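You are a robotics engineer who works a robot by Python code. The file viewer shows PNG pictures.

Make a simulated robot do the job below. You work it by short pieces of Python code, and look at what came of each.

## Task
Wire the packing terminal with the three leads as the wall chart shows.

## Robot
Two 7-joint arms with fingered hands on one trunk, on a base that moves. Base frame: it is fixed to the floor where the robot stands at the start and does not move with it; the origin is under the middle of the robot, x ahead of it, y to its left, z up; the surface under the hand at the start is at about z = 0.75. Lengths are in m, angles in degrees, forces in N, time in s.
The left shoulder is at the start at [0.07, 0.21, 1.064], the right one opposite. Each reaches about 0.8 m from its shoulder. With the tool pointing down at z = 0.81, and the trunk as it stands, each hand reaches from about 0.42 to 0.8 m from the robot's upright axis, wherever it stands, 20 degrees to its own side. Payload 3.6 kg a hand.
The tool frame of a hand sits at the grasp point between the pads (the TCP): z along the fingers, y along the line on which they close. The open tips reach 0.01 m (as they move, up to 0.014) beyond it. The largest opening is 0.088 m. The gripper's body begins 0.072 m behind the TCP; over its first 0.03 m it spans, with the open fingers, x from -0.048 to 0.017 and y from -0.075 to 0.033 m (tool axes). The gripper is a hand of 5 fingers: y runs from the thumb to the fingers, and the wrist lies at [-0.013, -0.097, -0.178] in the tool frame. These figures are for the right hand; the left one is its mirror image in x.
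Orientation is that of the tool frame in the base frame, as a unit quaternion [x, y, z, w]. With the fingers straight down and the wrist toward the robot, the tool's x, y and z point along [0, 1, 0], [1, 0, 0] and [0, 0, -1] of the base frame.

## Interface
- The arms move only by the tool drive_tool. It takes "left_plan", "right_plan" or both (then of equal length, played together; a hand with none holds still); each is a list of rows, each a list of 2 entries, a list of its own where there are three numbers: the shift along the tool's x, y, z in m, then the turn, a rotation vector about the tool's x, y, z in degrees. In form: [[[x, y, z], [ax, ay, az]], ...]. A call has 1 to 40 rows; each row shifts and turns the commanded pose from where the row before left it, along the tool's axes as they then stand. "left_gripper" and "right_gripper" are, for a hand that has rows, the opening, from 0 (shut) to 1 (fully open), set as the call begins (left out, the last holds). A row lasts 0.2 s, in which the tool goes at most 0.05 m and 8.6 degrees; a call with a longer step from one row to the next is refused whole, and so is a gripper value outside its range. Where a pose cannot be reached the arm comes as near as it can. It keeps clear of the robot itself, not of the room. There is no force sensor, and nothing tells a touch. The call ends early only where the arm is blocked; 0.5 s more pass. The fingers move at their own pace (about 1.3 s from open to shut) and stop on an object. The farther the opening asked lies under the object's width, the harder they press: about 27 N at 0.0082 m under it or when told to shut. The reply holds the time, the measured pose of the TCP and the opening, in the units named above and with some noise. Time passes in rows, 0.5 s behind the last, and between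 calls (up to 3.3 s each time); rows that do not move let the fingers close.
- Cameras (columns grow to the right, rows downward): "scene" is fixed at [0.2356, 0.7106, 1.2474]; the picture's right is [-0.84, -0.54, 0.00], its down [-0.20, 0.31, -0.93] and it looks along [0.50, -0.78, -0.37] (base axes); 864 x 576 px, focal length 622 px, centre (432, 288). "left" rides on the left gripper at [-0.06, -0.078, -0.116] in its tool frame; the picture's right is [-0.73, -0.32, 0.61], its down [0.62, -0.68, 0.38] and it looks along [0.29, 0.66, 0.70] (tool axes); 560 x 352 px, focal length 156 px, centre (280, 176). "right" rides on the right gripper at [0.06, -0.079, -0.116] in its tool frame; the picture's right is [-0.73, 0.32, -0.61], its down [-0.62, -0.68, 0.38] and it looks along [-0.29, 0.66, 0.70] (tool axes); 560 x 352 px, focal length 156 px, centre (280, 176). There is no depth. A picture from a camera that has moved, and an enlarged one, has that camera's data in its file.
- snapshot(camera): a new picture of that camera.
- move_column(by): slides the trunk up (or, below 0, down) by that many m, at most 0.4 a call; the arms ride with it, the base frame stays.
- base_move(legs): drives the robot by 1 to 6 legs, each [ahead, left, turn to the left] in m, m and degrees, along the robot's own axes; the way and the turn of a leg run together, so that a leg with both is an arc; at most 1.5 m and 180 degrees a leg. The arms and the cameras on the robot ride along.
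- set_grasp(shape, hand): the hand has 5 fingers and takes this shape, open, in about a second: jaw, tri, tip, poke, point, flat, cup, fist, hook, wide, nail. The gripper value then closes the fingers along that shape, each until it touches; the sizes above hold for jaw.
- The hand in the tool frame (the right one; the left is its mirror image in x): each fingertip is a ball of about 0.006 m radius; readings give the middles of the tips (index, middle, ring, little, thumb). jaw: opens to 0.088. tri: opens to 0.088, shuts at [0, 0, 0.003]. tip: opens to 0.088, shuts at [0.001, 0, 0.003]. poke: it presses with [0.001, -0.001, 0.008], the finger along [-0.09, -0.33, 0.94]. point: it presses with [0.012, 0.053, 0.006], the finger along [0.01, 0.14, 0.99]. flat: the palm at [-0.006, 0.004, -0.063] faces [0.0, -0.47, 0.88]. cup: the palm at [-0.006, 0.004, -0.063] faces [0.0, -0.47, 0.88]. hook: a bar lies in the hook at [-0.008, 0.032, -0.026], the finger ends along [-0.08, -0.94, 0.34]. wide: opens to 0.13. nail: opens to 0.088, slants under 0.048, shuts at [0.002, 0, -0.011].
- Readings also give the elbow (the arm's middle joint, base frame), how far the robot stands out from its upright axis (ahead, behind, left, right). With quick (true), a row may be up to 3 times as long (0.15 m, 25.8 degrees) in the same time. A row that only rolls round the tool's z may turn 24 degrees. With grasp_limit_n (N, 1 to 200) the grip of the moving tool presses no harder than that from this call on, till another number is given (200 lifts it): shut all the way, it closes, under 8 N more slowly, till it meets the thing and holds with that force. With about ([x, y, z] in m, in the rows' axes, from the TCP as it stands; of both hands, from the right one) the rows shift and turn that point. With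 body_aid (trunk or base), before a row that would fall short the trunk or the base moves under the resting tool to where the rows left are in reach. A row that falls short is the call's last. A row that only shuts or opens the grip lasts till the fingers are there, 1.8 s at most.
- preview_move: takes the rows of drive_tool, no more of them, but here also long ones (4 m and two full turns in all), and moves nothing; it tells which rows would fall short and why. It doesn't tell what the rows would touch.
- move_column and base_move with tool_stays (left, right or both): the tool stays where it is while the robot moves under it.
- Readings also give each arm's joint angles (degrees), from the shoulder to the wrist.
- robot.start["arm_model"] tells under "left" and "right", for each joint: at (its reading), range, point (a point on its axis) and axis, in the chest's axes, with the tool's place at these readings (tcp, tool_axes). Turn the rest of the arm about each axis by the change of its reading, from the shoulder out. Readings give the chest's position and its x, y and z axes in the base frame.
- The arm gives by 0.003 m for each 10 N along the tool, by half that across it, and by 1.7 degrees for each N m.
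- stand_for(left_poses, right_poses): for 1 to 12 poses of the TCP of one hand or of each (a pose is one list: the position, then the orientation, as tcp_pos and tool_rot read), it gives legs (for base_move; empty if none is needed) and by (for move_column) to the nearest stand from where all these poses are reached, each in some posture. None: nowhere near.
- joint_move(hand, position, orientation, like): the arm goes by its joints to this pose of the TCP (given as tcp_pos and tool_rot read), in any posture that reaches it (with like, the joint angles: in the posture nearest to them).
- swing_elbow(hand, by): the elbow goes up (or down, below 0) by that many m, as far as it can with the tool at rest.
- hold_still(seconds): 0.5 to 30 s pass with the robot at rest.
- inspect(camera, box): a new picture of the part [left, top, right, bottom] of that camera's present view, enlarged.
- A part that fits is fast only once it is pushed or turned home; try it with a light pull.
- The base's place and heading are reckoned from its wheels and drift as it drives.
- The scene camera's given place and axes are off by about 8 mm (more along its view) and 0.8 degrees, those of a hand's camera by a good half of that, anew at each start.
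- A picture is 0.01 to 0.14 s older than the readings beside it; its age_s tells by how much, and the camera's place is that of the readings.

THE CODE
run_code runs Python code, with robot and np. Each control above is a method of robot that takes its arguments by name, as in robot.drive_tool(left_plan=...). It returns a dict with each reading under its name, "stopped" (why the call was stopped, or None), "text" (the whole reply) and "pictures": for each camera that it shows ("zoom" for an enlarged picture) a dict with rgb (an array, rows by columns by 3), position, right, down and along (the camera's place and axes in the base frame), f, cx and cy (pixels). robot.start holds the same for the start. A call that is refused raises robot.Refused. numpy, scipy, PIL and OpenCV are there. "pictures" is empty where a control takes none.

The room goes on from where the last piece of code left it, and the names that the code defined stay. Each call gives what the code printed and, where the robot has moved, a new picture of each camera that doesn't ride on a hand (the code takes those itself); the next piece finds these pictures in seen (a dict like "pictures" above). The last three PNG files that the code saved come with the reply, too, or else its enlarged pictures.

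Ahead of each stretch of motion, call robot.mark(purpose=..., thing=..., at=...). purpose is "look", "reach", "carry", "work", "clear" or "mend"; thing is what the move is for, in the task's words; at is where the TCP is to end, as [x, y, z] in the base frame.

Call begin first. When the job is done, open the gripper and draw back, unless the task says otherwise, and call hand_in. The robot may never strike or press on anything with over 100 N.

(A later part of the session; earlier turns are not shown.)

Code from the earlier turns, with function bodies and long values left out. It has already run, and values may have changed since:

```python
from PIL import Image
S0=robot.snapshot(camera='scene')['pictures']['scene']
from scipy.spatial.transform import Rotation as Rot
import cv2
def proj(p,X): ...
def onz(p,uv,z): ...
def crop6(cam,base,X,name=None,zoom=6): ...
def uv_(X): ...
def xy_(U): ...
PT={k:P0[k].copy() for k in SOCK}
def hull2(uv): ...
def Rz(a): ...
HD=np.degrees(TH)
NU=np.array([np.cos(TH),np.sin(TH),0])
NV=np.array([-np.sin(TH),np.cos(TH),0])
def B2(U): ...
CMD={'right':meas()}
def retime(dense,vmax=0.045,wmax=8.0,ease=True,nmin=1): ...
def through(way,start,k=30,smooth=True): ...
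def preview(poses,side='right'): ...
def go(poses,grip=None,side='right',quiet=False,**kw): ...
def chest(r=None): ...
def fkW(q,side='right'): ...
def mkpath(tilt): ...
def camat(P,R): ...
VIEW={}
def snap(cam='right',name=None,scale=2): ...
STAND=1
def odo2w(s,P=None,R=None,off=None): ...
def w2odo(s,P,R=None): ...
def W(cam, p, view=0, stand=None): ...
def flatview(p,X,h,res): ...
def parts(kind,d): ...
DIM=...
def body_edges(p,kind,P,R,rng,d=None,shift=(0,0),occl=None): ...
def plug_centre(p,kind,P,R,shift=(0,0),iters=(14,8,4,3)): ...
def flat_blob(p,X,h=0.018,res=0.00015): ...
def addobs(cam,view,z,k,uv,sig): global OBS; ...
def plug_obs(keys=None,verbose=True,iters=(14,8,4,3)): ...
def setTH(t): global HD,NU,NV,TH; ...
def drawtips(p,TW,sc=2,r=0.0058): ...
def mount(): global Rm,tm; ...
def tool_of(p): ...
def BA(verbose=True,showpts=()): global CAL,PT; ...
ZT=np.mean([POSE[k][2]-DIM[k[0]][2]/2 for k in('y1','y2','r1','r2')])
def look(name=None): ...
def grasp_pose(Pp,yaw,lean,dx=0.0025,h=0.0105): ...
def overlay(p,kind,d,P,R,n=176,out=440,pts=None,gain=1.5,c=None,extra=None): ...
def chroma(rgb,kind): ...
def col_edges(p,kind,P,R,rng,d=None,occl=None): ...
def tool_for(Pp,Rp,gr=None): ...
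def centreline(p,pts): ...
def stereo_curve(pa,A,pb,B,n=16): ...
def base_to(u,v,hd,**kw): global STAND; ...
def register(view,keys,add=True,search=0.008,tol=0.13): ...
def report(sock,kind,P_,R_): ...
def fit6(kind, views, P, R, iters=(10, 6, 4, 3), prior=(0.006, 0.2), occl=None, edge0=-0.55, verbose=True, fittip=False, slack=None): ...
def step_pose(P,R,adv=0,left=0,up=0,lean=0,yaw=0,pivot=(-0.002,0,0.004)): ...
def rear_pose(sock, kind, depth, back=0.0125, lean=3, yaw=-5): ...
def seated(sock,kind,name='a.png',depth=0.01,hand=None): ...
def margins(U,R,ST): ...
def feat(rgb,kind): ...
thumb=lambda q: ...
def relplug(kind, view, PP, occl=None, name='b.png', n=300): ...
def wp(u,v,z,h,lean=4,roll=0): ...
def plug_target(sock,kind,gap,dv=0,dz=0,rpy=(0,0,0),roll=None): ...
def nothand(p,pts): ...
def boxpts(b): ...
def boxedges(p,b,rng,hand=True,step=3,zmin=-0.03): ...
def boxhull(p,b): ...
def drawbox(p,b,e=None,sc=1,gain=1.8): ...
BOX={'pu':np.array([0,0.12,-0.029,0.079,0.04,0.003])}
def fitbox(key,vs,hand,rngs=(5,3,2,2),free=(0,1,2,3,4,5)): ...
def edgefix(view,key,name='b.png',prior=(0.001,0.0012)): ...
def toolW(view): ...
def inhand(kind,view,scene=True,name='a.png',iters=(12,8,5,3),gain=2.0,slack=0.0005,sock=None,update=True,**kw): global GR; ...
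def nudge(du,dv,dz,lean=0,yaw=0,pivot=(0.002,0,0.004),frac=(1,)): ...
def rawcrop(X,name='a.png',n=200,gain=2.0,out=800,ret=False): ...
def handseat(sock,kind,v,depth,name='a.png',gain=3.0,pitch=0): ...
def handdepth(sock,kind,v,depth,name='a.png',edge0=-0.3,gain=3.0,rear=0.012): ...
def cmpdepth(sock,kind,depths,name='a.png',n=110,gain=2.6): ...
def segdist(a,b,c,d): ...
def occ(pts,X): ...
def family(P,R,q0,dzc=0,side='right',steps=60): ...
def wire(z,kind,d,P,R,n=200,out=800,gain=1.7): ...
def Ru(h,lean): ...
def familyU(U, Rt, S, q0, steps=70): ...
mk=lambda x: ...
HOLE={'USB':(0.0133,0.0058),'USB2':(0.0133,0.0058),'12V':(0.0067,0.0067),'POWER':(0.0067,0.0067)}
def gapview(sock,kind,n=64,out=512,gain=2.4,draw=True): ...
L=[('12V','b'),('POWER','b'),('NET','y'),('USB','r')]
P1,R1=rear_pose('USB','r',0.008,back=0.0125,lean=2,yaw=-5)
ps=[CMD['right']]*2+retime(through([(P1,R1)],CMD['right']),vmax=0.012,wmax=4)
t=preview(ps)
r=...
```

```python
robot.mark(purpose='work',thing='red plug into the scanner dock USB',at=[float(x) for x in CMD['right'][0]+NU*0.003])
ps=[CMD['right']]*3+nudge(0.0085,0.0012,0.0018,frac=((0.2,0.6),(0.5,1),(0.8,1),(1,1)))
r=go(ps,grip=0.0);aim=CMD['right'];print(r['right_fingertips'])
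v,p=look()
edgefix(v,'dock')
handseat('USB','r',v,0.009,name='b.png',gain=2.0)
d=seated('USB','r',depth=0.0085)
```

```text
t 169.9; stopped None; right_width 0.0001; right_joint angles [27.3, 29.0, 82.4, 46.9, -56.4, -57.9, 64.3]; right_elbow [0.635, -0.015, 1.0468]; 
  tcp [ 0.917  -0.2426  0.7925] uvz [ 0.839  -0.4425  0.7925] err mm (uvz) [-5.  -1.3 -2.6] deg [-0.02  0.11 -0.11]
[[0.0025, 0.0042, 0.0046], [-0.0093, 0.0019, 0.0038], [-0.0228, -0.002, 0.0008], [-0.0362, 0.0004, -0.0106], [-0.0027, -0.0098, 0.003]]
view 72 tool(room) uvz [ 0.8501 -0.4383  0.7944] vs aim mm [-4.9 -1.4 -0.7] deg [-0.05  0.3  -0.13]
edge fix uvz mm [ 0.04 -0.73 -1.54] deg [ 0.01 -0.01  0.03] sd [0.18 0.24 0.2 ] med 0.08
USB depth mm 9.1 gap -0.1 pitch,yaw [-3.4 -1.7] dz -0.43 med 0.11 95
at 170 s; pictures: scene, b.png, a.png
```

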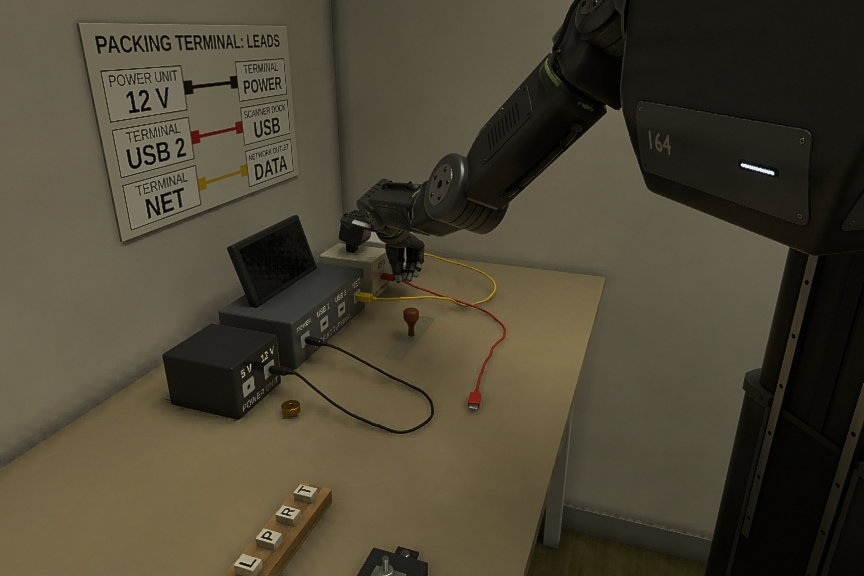

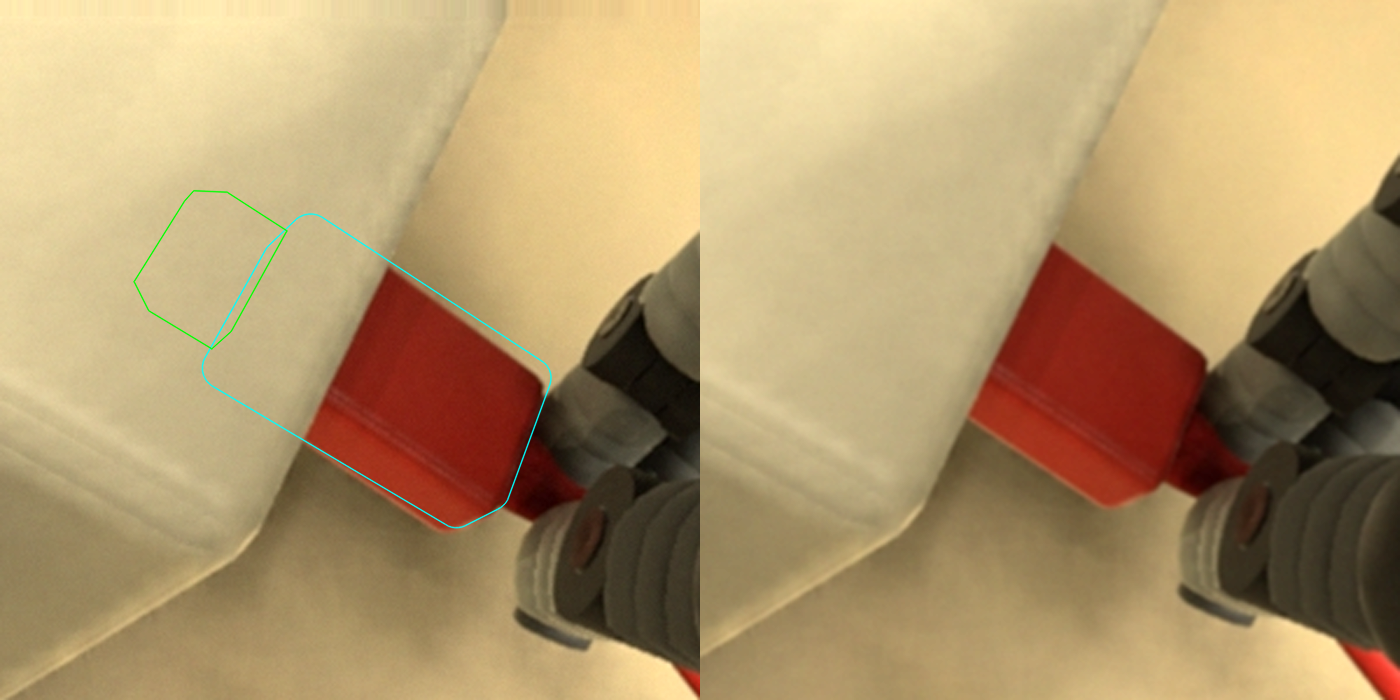

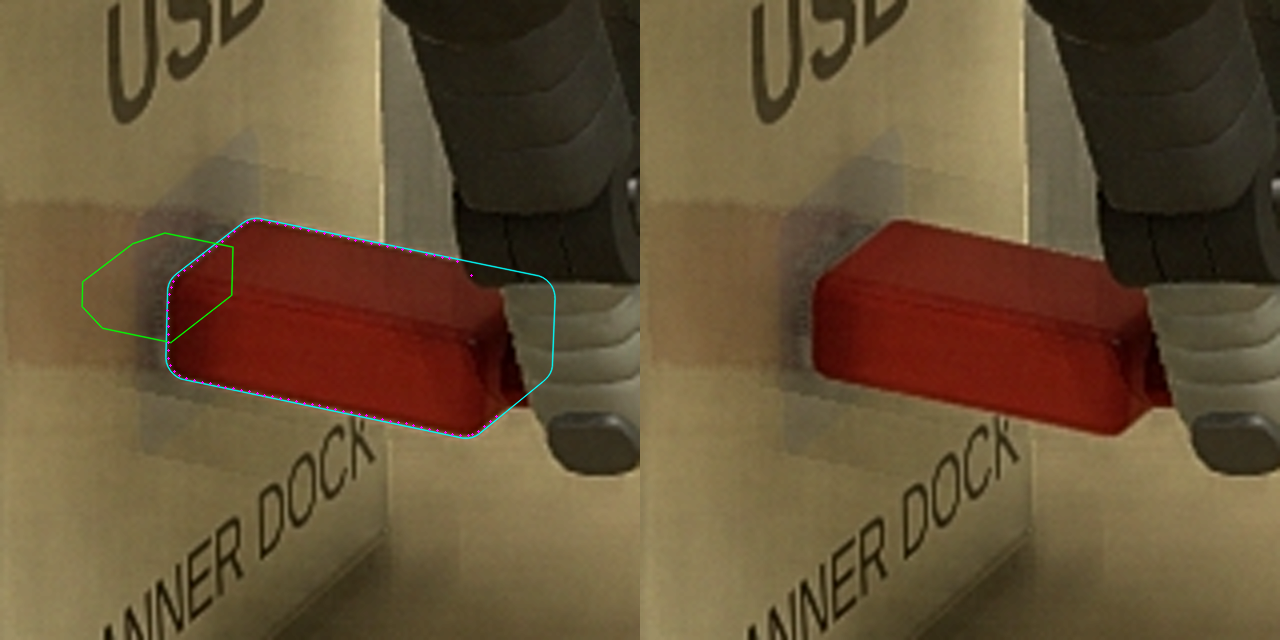

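```python
CMD['right']=aim
ps=nudge(-0.0085,0,0.0005,frac=(0.5,0.85,1))
r=go(ps);aim=CMD['right'];print(r['right_fingertips'])
v,p=look()
d=seated('USB','r',depth=0.0088)
CMD['right']=aim
sw=W('scene',S0);X=onz(sw,np.array([474.5,399.]),ZT+0.005);print(uv_(X))
rawcrop(X,'b.png',n=260,gain=1.7)
```

```text
t 171.2; stopped None; right_width 0.0001; right_joint angles [26.8, 27.1, 83.1, 50.9, -55.1, -58.4, 62.1]; right_elbow [0.6323, -0.0071, 1.0418]; 
  tcp [ 0.9134 -0.242   0.7942] uvz [ 0.8356 -0.4411  0.7942] err mm (uvz) [ 0.1  0.  -1.4] deg [ 0.11 -0.11  0.01]
[[0.0067, 0.0021, 0.0033], [-0.0104, -0.0001, 0.0043], [-0.0228, -0.002, 0.0008], [-0.0362, 0.0004, -0.0106], [-0.0019, -0.0102, 0.0043]]
view 73 tool(room) uvz [ 0.8464 -0.4359  0.7949] vs aim mm [-0.1  1.  -0.7] deg [ 0.03 -0.01 -0.14]
USB depth mm 8.71 gap 0.29 pitch,yaw [-3.6 -4.5] dz -0.38 med 0.35 103
[ 0.595  -0.1061  0.7559]
at 171 s; pictures: scene, a.png, b.png
```

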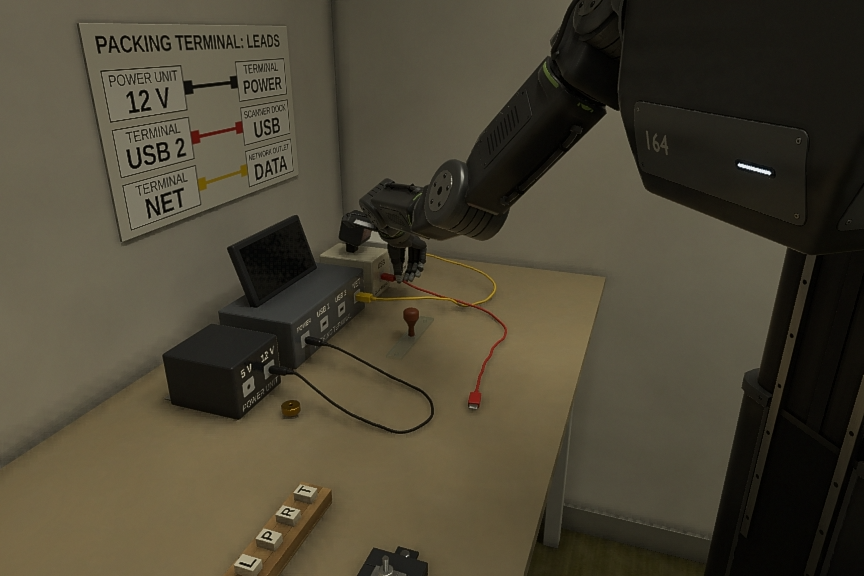

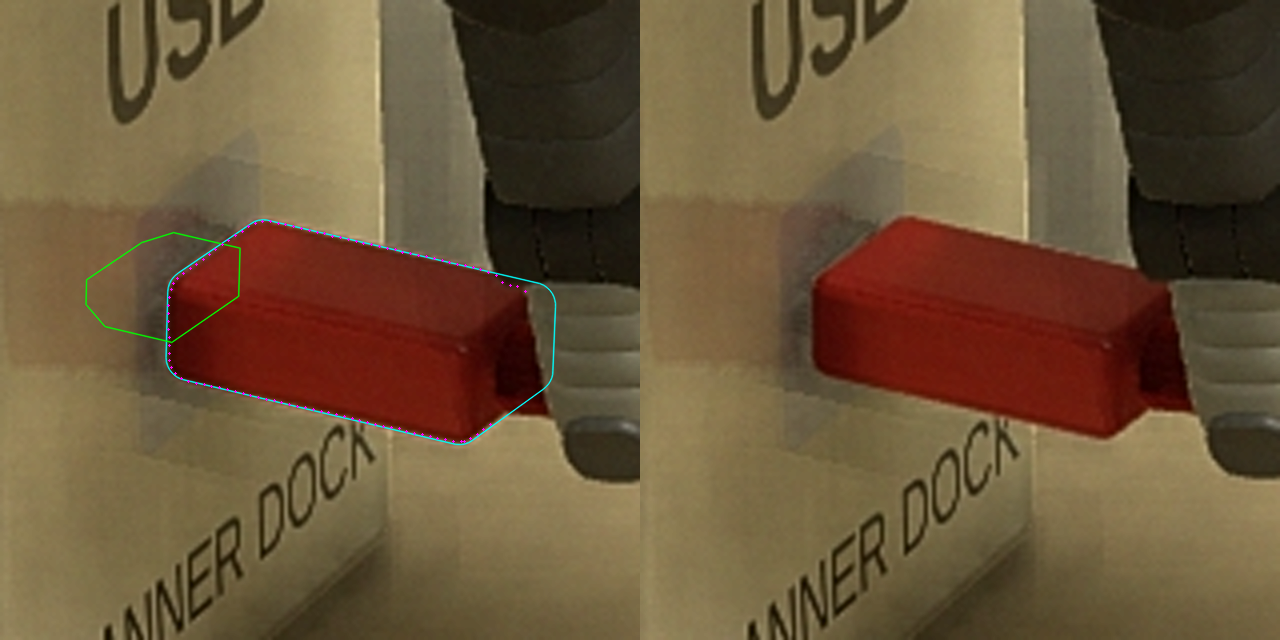

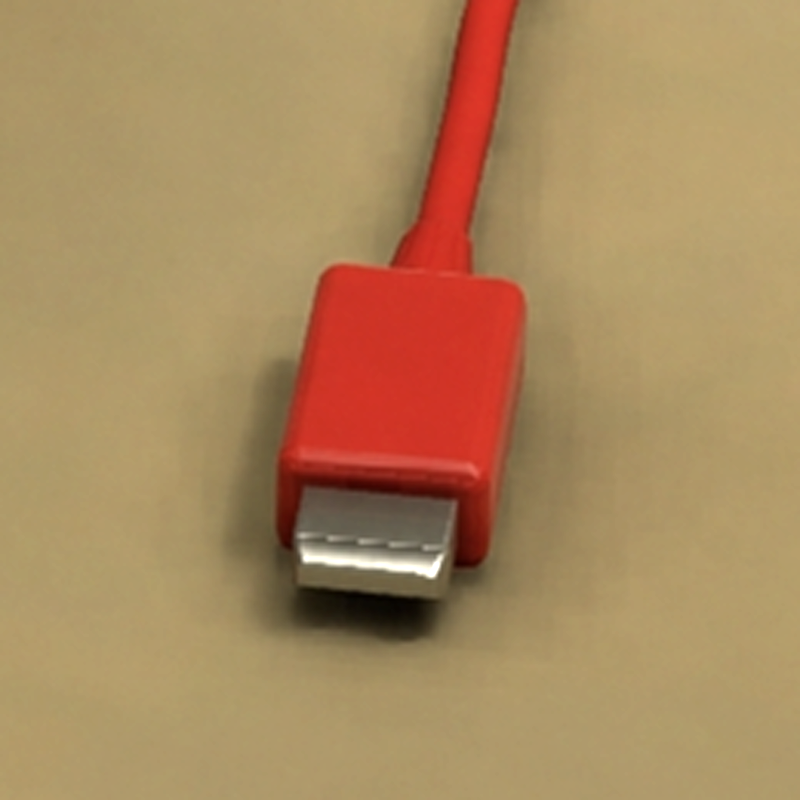

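```python
z=W('scene',crop6('scene',W('scene',S0),X))
P,R,data=fit6('r',[z],X,Rz(HD+98),prior=(0.003,0.1),iters=(10,6,4,3))
# keep it on the table
cam=z['position'];P=cam+(P-cam)*((ZT+0.005-cam[2])/(P[2]-cam[2]))
e=Rot.from_matrix(Rz(-HD)@R).as_euler('xyz',degrees=True);print(uv_(P),e)
Image.fromarray(wire(z,'r',DIM['r'],P,R,out=600)).save('a.png')
PP=np.array([*P,HD+e[2]])
P0,R0=CMD['right']
G=grasp_pose(PP[:3],PP[3],4,dx=0.0095,h=0.0100)
hov=(G[0]+[0,0,0.03],G[1])
up=(P0+[0,0,0.05]-NU*0.02,R0)
mid=wp(0.70,-0.29,0.875,45,lean=4)
ps=[CMD['right']]*2+retime(through([up,mid,hov],CMD['right']),vmax=0.04,wmax=8)
t=preview(ps+retime(through([G],hov)))
print([np.round(uv_(odo2w(STAND,p)[0]),3) for p,_ in ps])
```

```text
fit [-0.62  0.28 -1.83] [-0.1  0.4  1.5] tip [12.   4.5] med 0.13 [(105, 45)] sd [1.84 0.23 1.17] [0.5 0.2 0.2] slack uvz [-0. -0. -0.]
[ 0.5941 -0.104   0.7559] [-0.0671  0.3535 99.536 ]
20 rows: every row is in reach
right fingertips at the last pose, as now bent (base frame): [[0.598, 0.026, 0.759], [0.602, 0.011, 0.756], [0.605, -0.002, 0.759], [0.613, -0.014, 0.768], [0.59, 0.016, 0.757]]
[array([ 0.847, -0.437,  0.796]), array([ 0.847, -0.437,  0.796]), array([ 0.84 , -0.437,  0.813]), array([ 0.822, -0.43 ,  0.843]), array([ 0.808, -0.415,  0.849]), array([ 0.791, -0.395,  0.854]), array([ 0.772, -0.373,  0.858]), array([ 0.753, -0.351,  0.863]), array([ 0.734, -0.329,  0.867]), array([ 0.715, -0.307,  0.87 ]), array([ 0.698, -0.283,  0.867]), array([ 0.683, -0.26 ,  0.86 ]), array([ 0.668, -0.236,  0.849]), array([ 0.654, -0.212,  0.838]), array([ 0.64 , -0.188,  0.826]), array([ 0.626, -0.164,  0.815]), array([ 0.612, -0.14 ,  0.804]), array([ 0.601, -0.122,  0.795]), array([ 0.596, -0.113,  0.791])]
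at 171 s; pictures: scene, a.png
```

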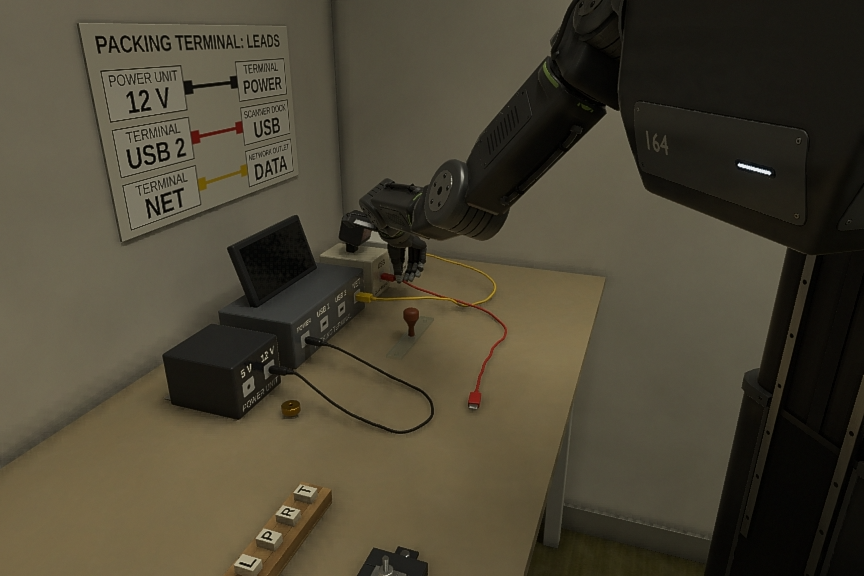

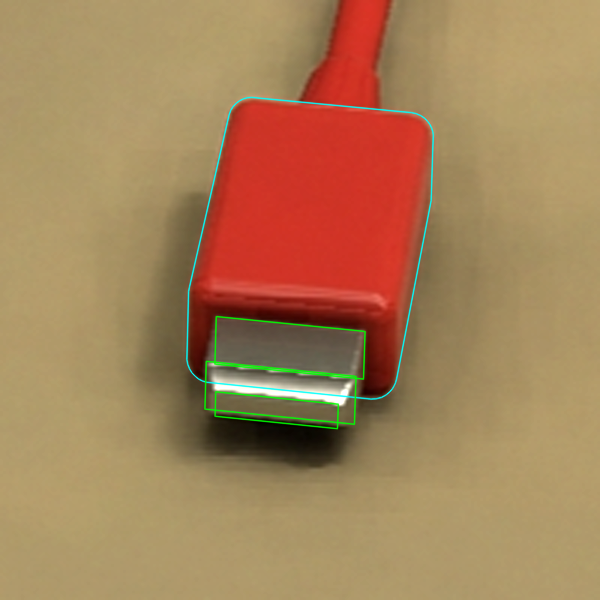

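```python
robot.mark(purpose='reach',thing='second plug of the red lead',at=[float(x) for x in G[0]])
r=go(ps,grip=0.36)
v,p=look()
sw=W('scene',S0)
PP2=relplug('r',v,PP)
Pt,Rt=toolW(v);print('plug in tool',np.round(Rt.T@(PP2[:3]-Pt)*1000,1),'tcp h',Pt[2]-ZT)
d=seated('USB','r',depth=0.0088)
```

```text
t 178.2; stopped None; right_width 0.0312; right_joint angles [-60.6, 17.7, 12.1, 126.4, -2.3, -34.4, 43.5]; right_elbow [0.3427, -0.2285, 1.1039]; 
  tcp [0.5989 0.0188 0.7906] uvz [ 0.5878 -0.1163  0.7906] err mm (uvz) [ 0.1 -0.5 -0.3] deg [ 0.02  0.14 -0.12]
view 74 tool(room) uvz [ 0.5968 -0.1137  0.7912] vs aim mm [ 0.6 -0.2  0.3] deg [-0.01  0.   -0.04]
hand view shift mm [ 1.1 -0.8  0. ] yaw 99.7 med 0.1
plug in tool [ 6.6 -0.1 35.9] tcp h 0.040326239496115024
USB depth mm 8.61 gap 0.39 pitch,yaw [-3.8 -3.7] dz -0.42 med 0.23 110
at 178 s; pictures: scene, b.png, a.png
```

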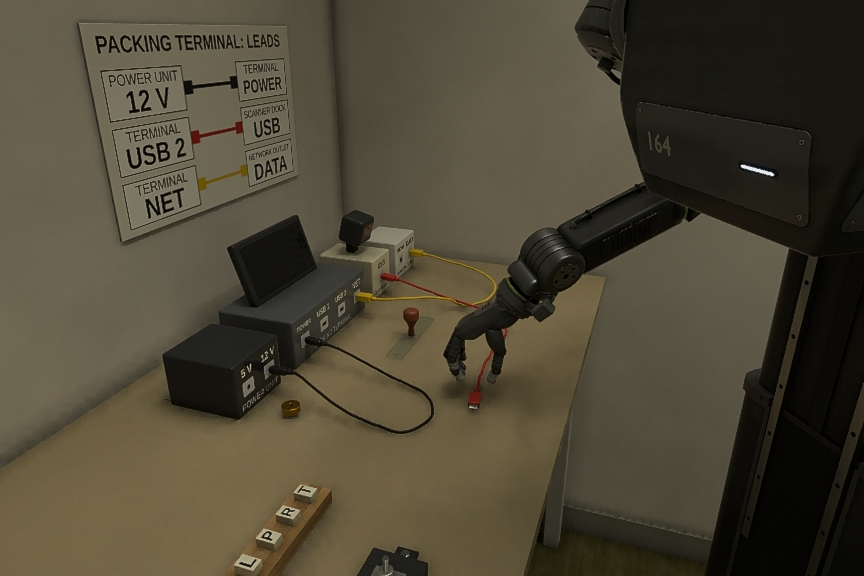

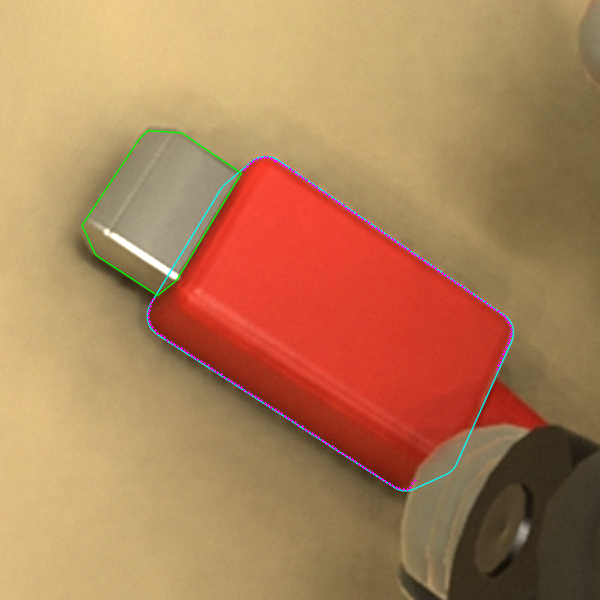

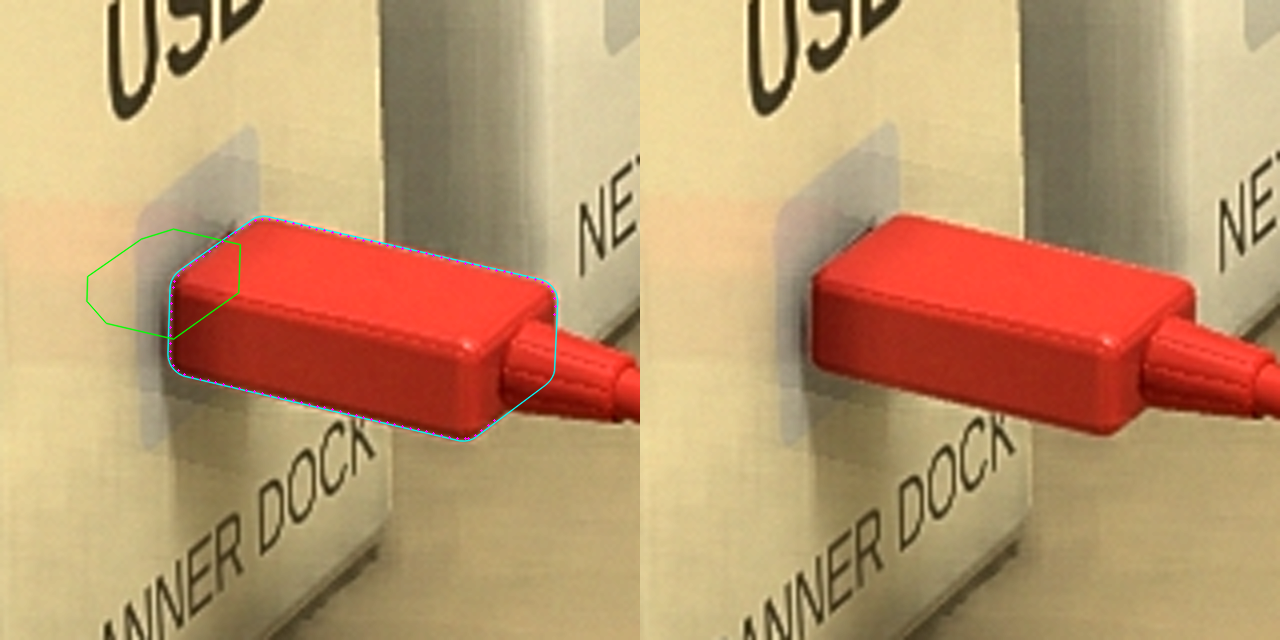

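```python
PPm=PP*0.3+PP2*0.7
G=grasp_pose(PPm[:3],PP[3],4,dx=0.0092,h=0.0103)
ps=retime(through([G],CMD['right']),vmax=0.012)
r=go(ps)
v,p=look()
PP2=relplug('r',v,PP)
Pt,Rt=toolW(v);print('plug in tool',np.round(Rt.T@(PP2[:3]-Pt)*1000,1),'tcp h',Pt[2]-ZT)
z=W('scene',crop6('scene',W('scene',S0),PP[:3]))
FT=np.array([[0.005,0.0218,0.0036],[-0.009,0.0218,0.0033],[-0.023,0.022,0.0005],[-0.0356,0.024,-0.0098],[0,-0.0229,0.0030]])
TW=FT@Rt.T+Pt;print(np.round((TW[:,2]-ZT)*1000,1))
im=drawtips(z,TW,sc=3);c=(proj(z,PP[:3])*3).astype(int)
Image.fromarray(im[max(0,c[1]-450):c[1]+250,c[0]-450:c[0]+450]).save('a.png')
```

```text
t 179.5; stopped None; right_width 0.0313; right_joint angles [-57.0, 16.4, 10.4, 119.8, -3.7, -30.9, 42.9]; right_elbow [0.3413, -0.2177, 1.0868]; 
  tcp [0.6003 0.0194 0.7612] uvz [ 0.5893 -0.116   0.7612] err mm (uvz) [0.8 0.1 0. ] deg [ 0.05 -0.02 -0.12]
view 75 tool(room) uvz [ 0.5974 -0.1135  0.7613] vs aim mm [0.5 0.3 0.1] deg [ 0.02 -0.01 -0.07]
hand view shift mm [ 0.4 -0.9  0. ] yaw 99.6 med 0.16
plug in tool [ 8.5 -1.6  6. ] tcp h 0.010418443440520897
[ 7.2  6.5  8.3 17.7  7.4]
at 179 s; pictures: scene, b.png, a.png
```

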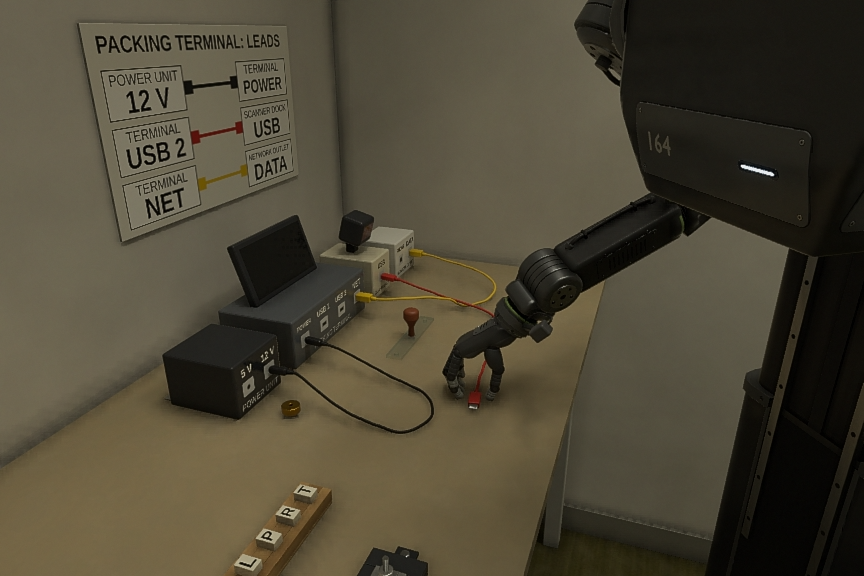

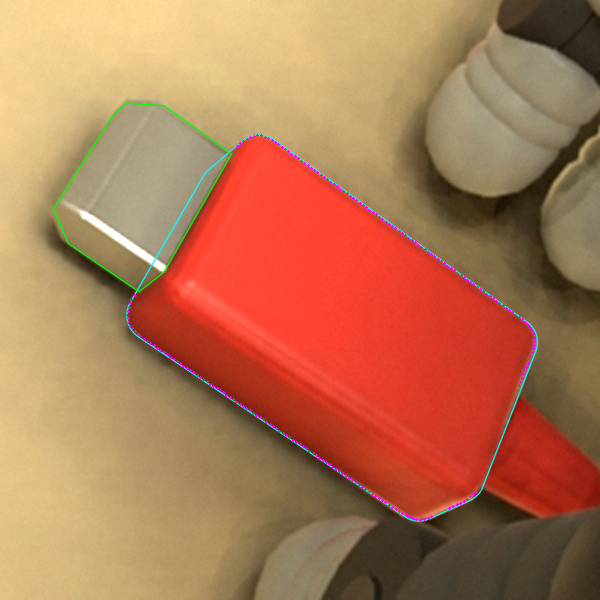

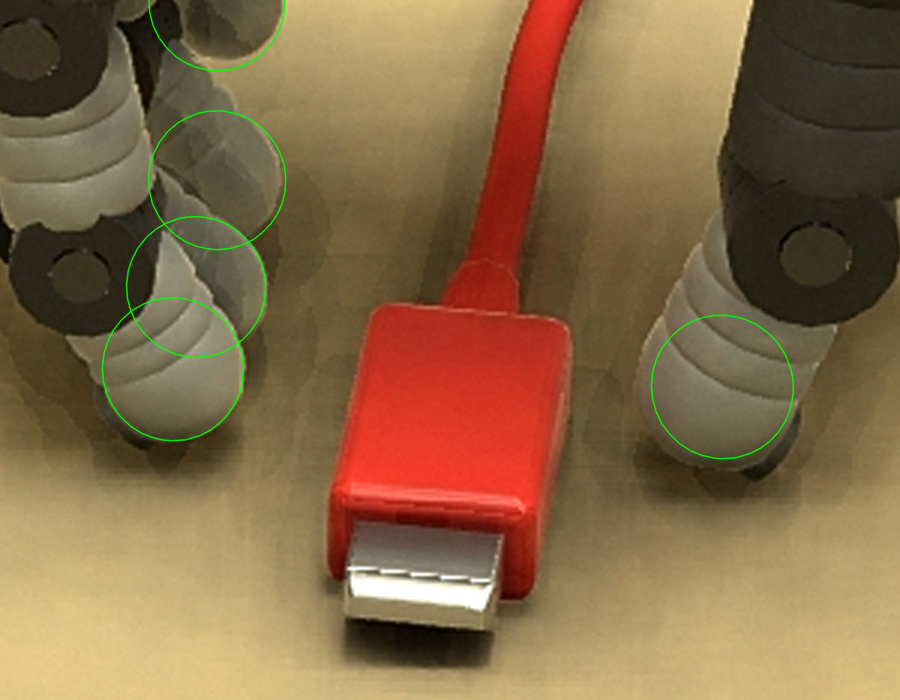

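```python
P0,R0=CMD['right']
pre=wp(0.785,-0.215,0.828,-6,lean=1)
way=[(P0+[0,0,0.035],R0),wp(0.66,-0.155,0.83,55),pre]
ps=retime(through(way,CMD['right']),vmax=0.03,wmax=7.5)
fin=retime(through([wp(0.835,-0.248,0.81,-7,lean=-1),wp(0.872,-0.258,0.796,-7,lean=-1)],pre))
t=preview(ps+fin)
if 'every row' in t:
    r=go([CMD['right']]*3,grip=0.09,quiet=True);print(r['right_width'],r['right_fingertips'])
    v,p=look();Pt,Rt=toolW(v)
    GR=(Rt.T@(PP2[:3]-Pt),Rt.T@Rz(PP2[3]))
    P_,R_=inhand('r',v,name='b.png')
    if 6<GR[0][0]*1000<12:
        robot.mark(purpose='carry',thing='red plug to USB 2',at=[float(x) for x in plug_target('USB2','r',0.002)[0]])
        way[0]=(CMD['right'][0]+[0,0,0.035],CMD['right'][1])
        ps=retime(through(way,CMD['right']),vmax=0.03,wmax=7.5)
        r=go(ps);print(r['right_fingertips'])
        v,p=look('h')
        Image.fromarray(np.clip(p['rgb']*1.5,0,255).astype(np.uint8)).resize((1120,704),Image.BICUBIC).save('h.png')
        register(v,['USB1','USB2','PHONE']);BA(verbose=False)
        GR=(np.array([0.0100,-0.001,0.0058]),GR[1]@Rz(6))
        P_,R_=inhand('r',v,sock='USB2',iters=(20,12,8,5,3))
```

```text
21 rows: every row is in reach
right fingertips at the last pose, as now bent (base frame): [[0.905, -0.083, 0.793], [0.891, -0.084, 0.793], [0.877, -0.086, 0.796], [0.865, -0.088, 0.806], [0.896, -0.04, 0.793]]
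stopped None; 
  tcp [0.6004 0.02   0.7598] uvz [ 0.5895 -0.1155  0.7598] err mm (uvz) [ 0.6  0.3 -1.5] deg [ 0.03 -0.02 -0.06]
0.0112 [[0.0048, 0.0142, 0.004], [-0.0096, 0.0113, 0.0031], [-0.0234, 0.0079, 0.001], [-0.0353, 0.008, -0.01], [-0.0003, -0.0102, 0.0016]]
view 76 tool(room) uvz [ 0.5961 -0.1131  0.7622] vs aim mm [-1.3  0.3  0.9] deg [ 0.07  0.12 -0.05]
fit [ 1.2  -2.85  0.14] [ 1.5 -0.   2. ] tip [12.   4.5] med 0.17 [(171, 36), (101, 45)] sd [0.43 0.06 0.28] [0.5 0.2 0.1] slack uvz [ 0.06 -0.42  0.67]
in tool mm [9.13 2.58 6.82] plug uvz [ 0.5971 -0.1033  0.756 ] tip [ 0.5922 -0.0798  0.756 ] roll,pitch,yaw [  1.5  -0.  101.7]
t 187.3; stopped None; right_width 0.0051; right_joint angles [53.5, 78.8, -100.0, 97.7, 58.5, -80.7, 164.7]; right_elbow [0.6903, -0.1383, 1.2164]; 
  tcp [ 0.8037 -0.0394  0.8297] uvz [ 0.7743 -0.2191  0.8297] err mm (uvz) [-1.4 -0.3  1.7] deg [ 0.18 -0.14  0.34]
[[0.0048, 0.0131, 0.0038], [-0.0096, 0.0102, 0.0039], [-0.0226, 0.004, -0.0001], [-0.0361, 0.0055, -0.0102], [-0.0005, -0.013, 0.003]]
view 77 tool(room) uvz [ 0.7843 -0.2148  0.8295] vs aim mm [-0.6  0.2  1.5] deg [ 0.18 -0.22  0.18]
USB1 [-0.6  2. ] 0.99 | USB2 [0.4 2. ] 1.01 | 
fit [-0.02 -0.71 -0.64] [-0.9 -5.3 -2.2] tip [12.   4.5] med 0.09 [(172, 42), (80, 0)] sd [0.2  0.44 0.19] [0.5 0.2 0.2] slack uvz [-0.4  -0.02 -0.36]
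in tool mm [10.03 -0.31  6.46] plug uvz [ 0.7939 -0.2142  0.8234] tip [ 0.8179 -0.2141  0.8244] roll,pitch,yaw [ 1.2 -2.5  0.1]
tip - socket (u,v,z) mm [-71.76  44.22  33.44]
at 187 s; pictures: scene, b.png, h.png, a.png
```

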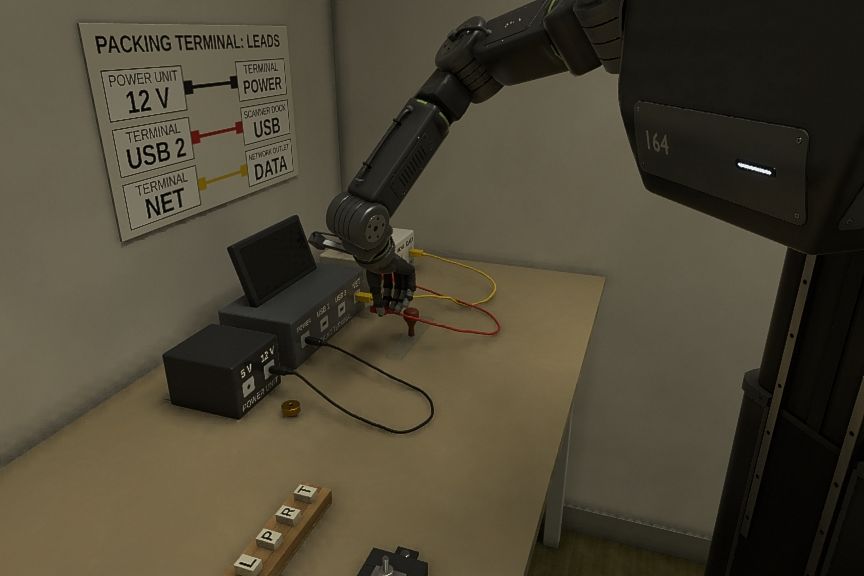

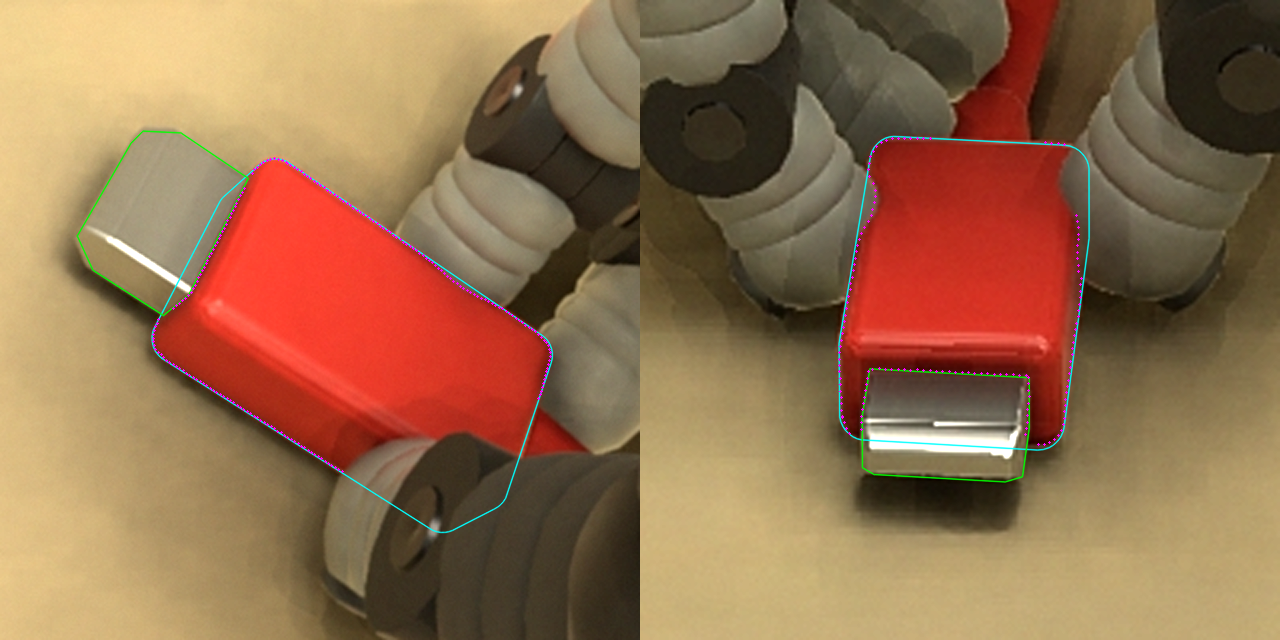

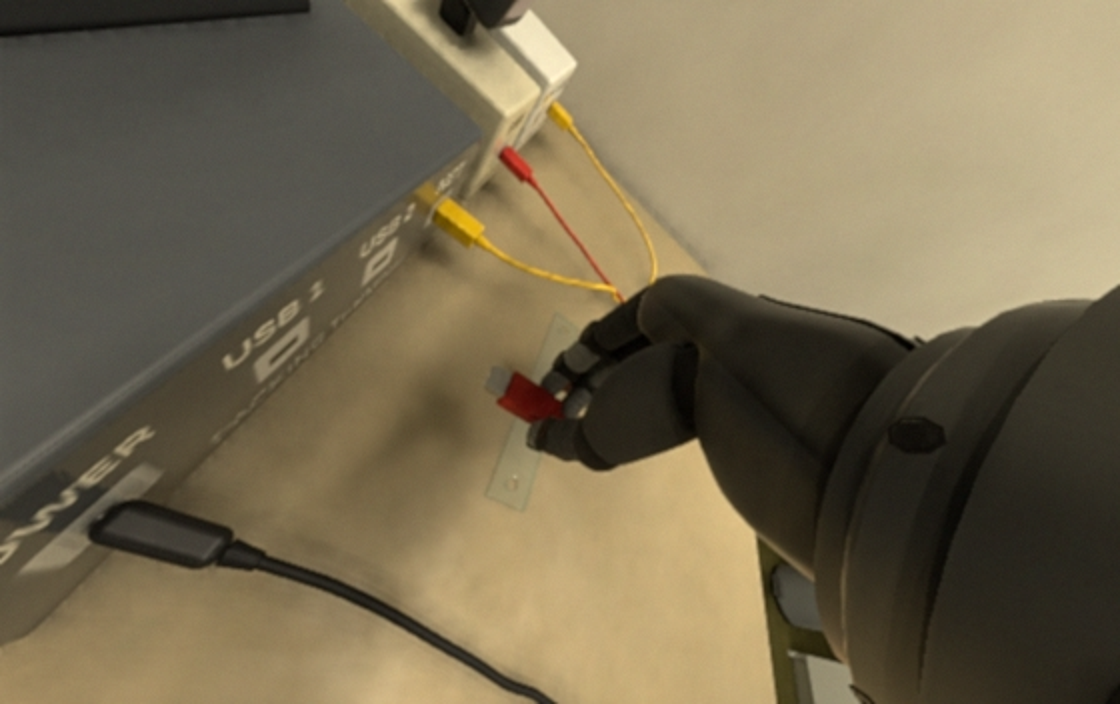

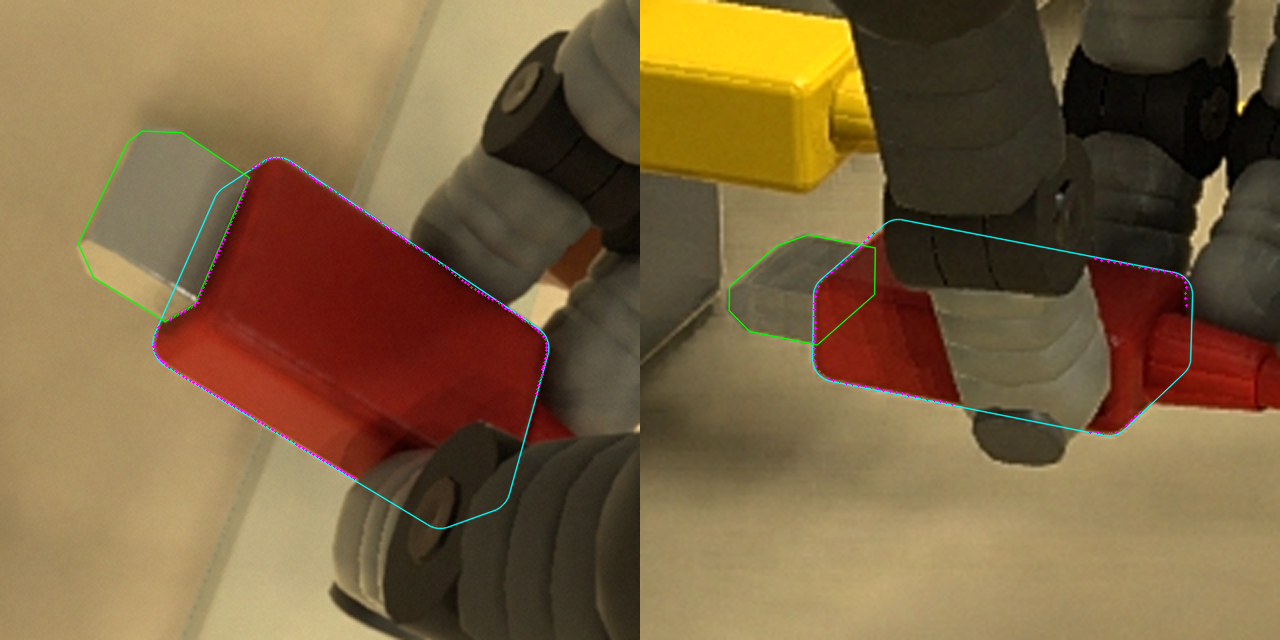

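```python
v=77
pw=W('right',VIEW[v]['base'],v)
T=[]
for s_,k_ in (('POWER','b'),('NET','y'),('USB','r')):
    z=W('right',crop6('right',pw,PT[s_]-NU*0.01,zoom=4 if s_=='POWER' else 6),v)
    Pp=PT[s_]-NU*DIM[k_][0]/2
    T.append(overlay(z,k_,DIM[k_],Pp,Rz(HD),n=340 if s_=='POWER' else 240,out=600,gain=2.5))
Image.fromarray(np.hstack(T)).save('a.png')
v0=uv_(PT['12V'])[1]
BOX['term']=np.array([0.0003,0.15,-0.355-v0,-0.10-v0,0.0448,0.0033])
Image.fromarray(drawbox(pw,BOX['term'],sc=2,gain=1.5)).save('b.png')
rawcrop(xy_([0.76,-0.26,0.79]),'c.png',n=400,gain=1.8)
```

```text
at 187 s; pictures: a.png, b.png, c.png
```

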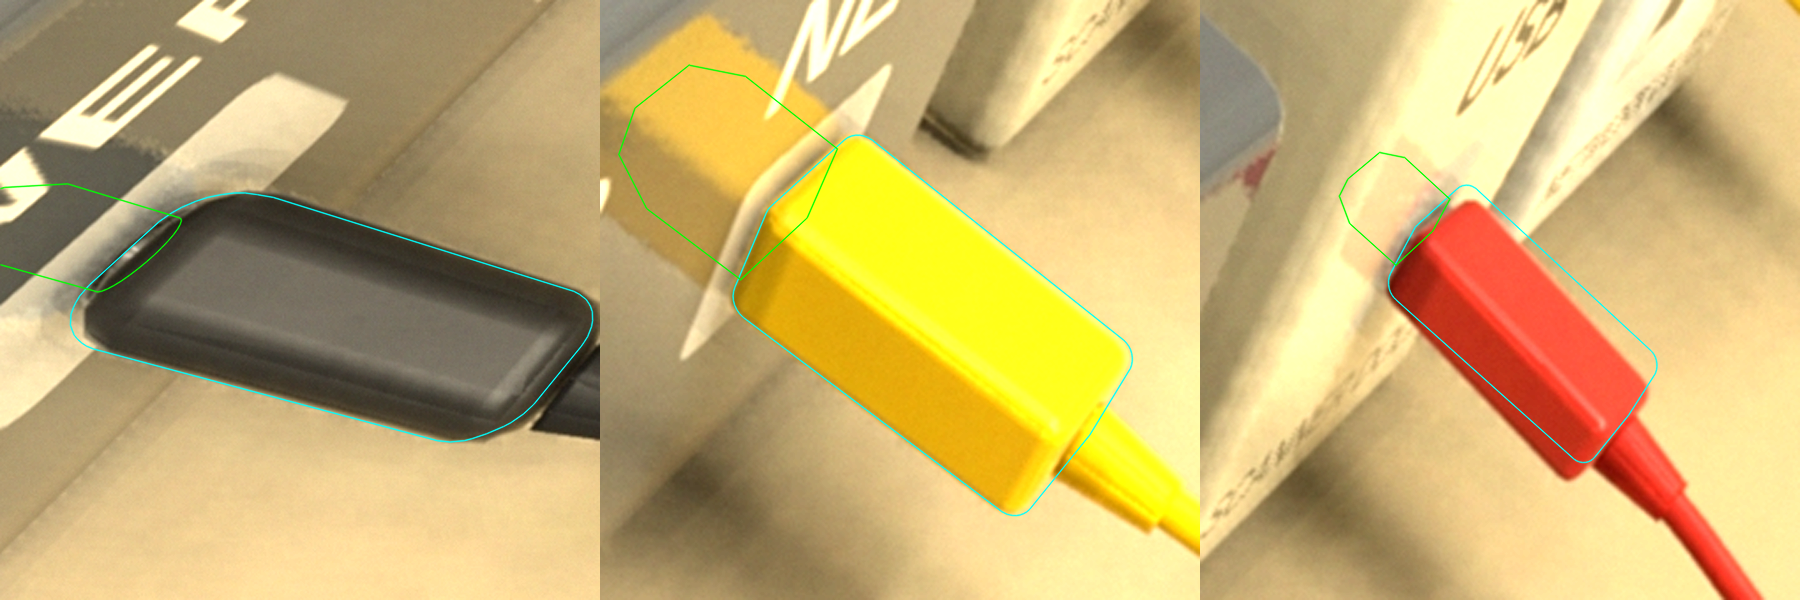

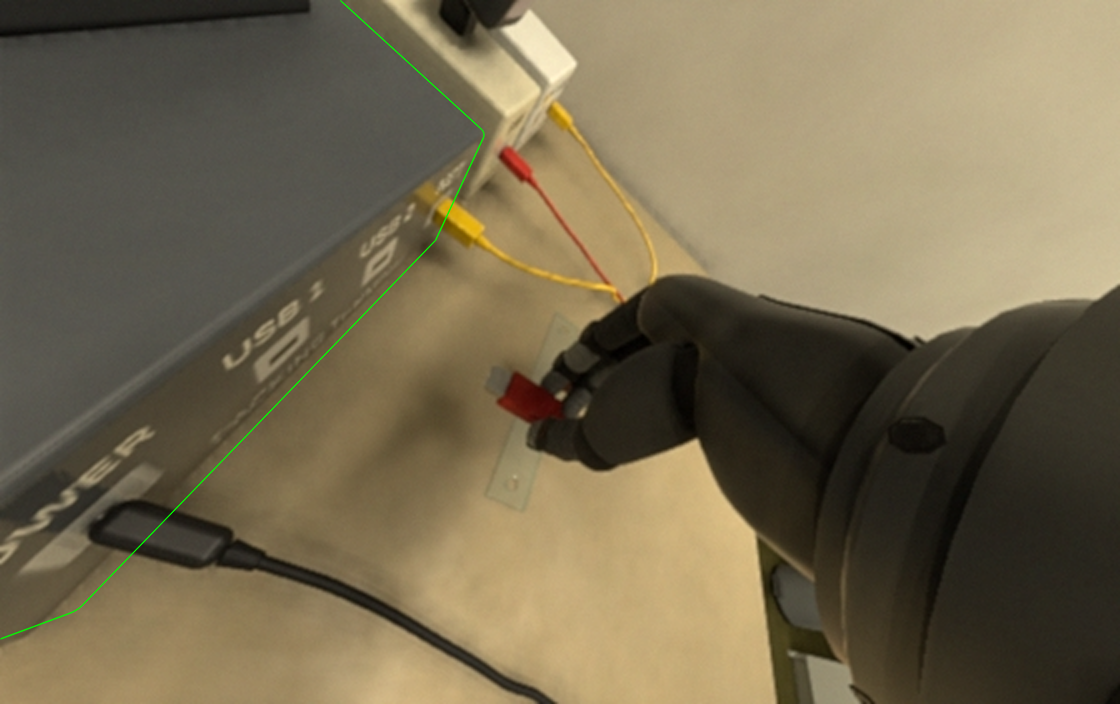

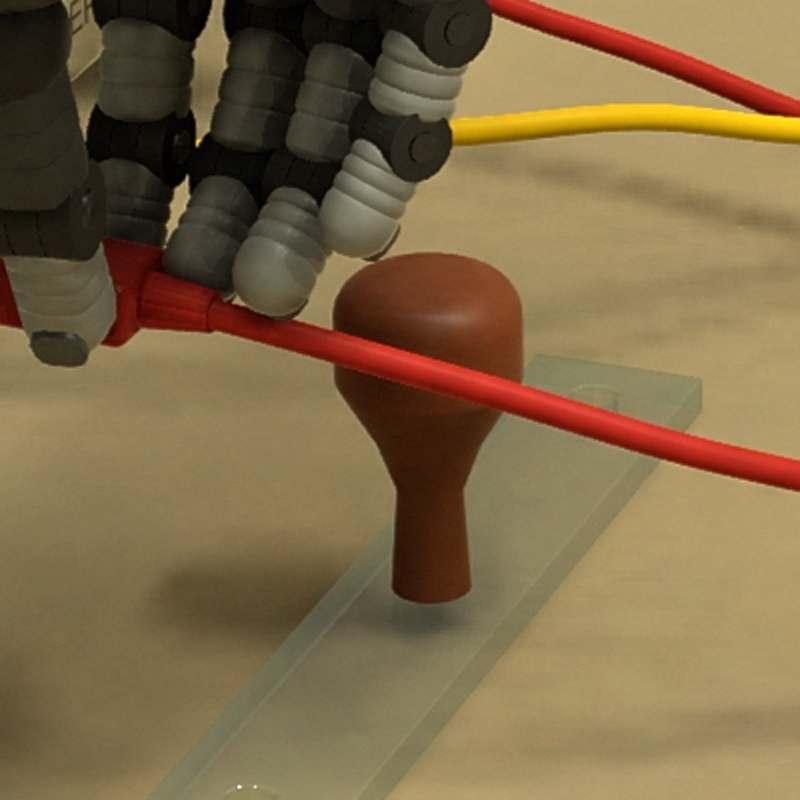

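```python
tgt=plug_target('USB2','r',0.0045)
print(uv_(odo2w(STAND,tgt[0])[0]),np.round(Rot.from_matrix(Rz(-HD)@odo2w(STAND,*tgt)[1]@np.diag([1,-1,-1])).as_euler('xyz',degrees=True),1))
mid=plug_target('USB2','r',0.024,dv=0.012,dz=0.010)
ps=retime(through([mid,tgt],CMD['right']),vmax=0.018)
t=preview(ps+retime(through([plug_target('USB2','r',-0.016)],tgt)))
if 'every row' in t:
    r=go(ps)
    v,p=look()
    P_,R_=inhand('r',v,sock='USB2')
    Image.fromarray(drawbox(W('right',p,v),BOX['term'],sc=2,gain=1.5)).save('b.png')
```

```text
[ 0.8513 -0.2575  0.7976] [-1.2  1.2 -6. ]
8 rows: every row is in reach
right fingertips at the last pose, as now bent (base frame): [[0.906, -0.074, 0.792], [0.892, -0.073, 0.792], [0.877, -0.068, 0.796], [0.865, -0.07, 0.807], [0.898, -0.049, 0.792]]
t 189.2; stopped None; right_width 0.0051; right_joint angles [51.0, 69.2, -98.3, 69.4, 64.5, -73.5, 146.3]; right_elbow [0.7023, -0.0963, 1.1827]; 
  tcp [ 0.8806 -0.065   0.7953] uvz [ 0.8435 -0.2611  0.7953] err mm (uvz) [ 1.6  1.1 -2.3] deg [-0.33  0.1  -0.12]
view 78 tool(room) uvz [ 0.8527 -0.2564  0.7963] vs aim mm [ 1.4  1.1 -1.4] deg [-0.26  0.23 -0.06]
fit [0.24 0.03 0.05] [-0.1 -0.1 -0.5] tip [12.   4.5] med 0.13 [(129, 0), (72, 0)] sd [0.24 0.42 0.22] [0.7 0.4 0.4] slack uvz [-0.61 -0.12 -0.43]
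in tool mm [10.26 -0.36  6.4 ] plug uvz [ 0.8628 -0.2573  0.7896] tip [ 0.8868 -0.2575  0.7896] roll,pitch,yaw [-0.3  0.1 -0.5]
tip - socket (u,v,z) mm [-2.86  0.84 -1.37]
at 189 s; pictures: scene, a.png, b.png
```

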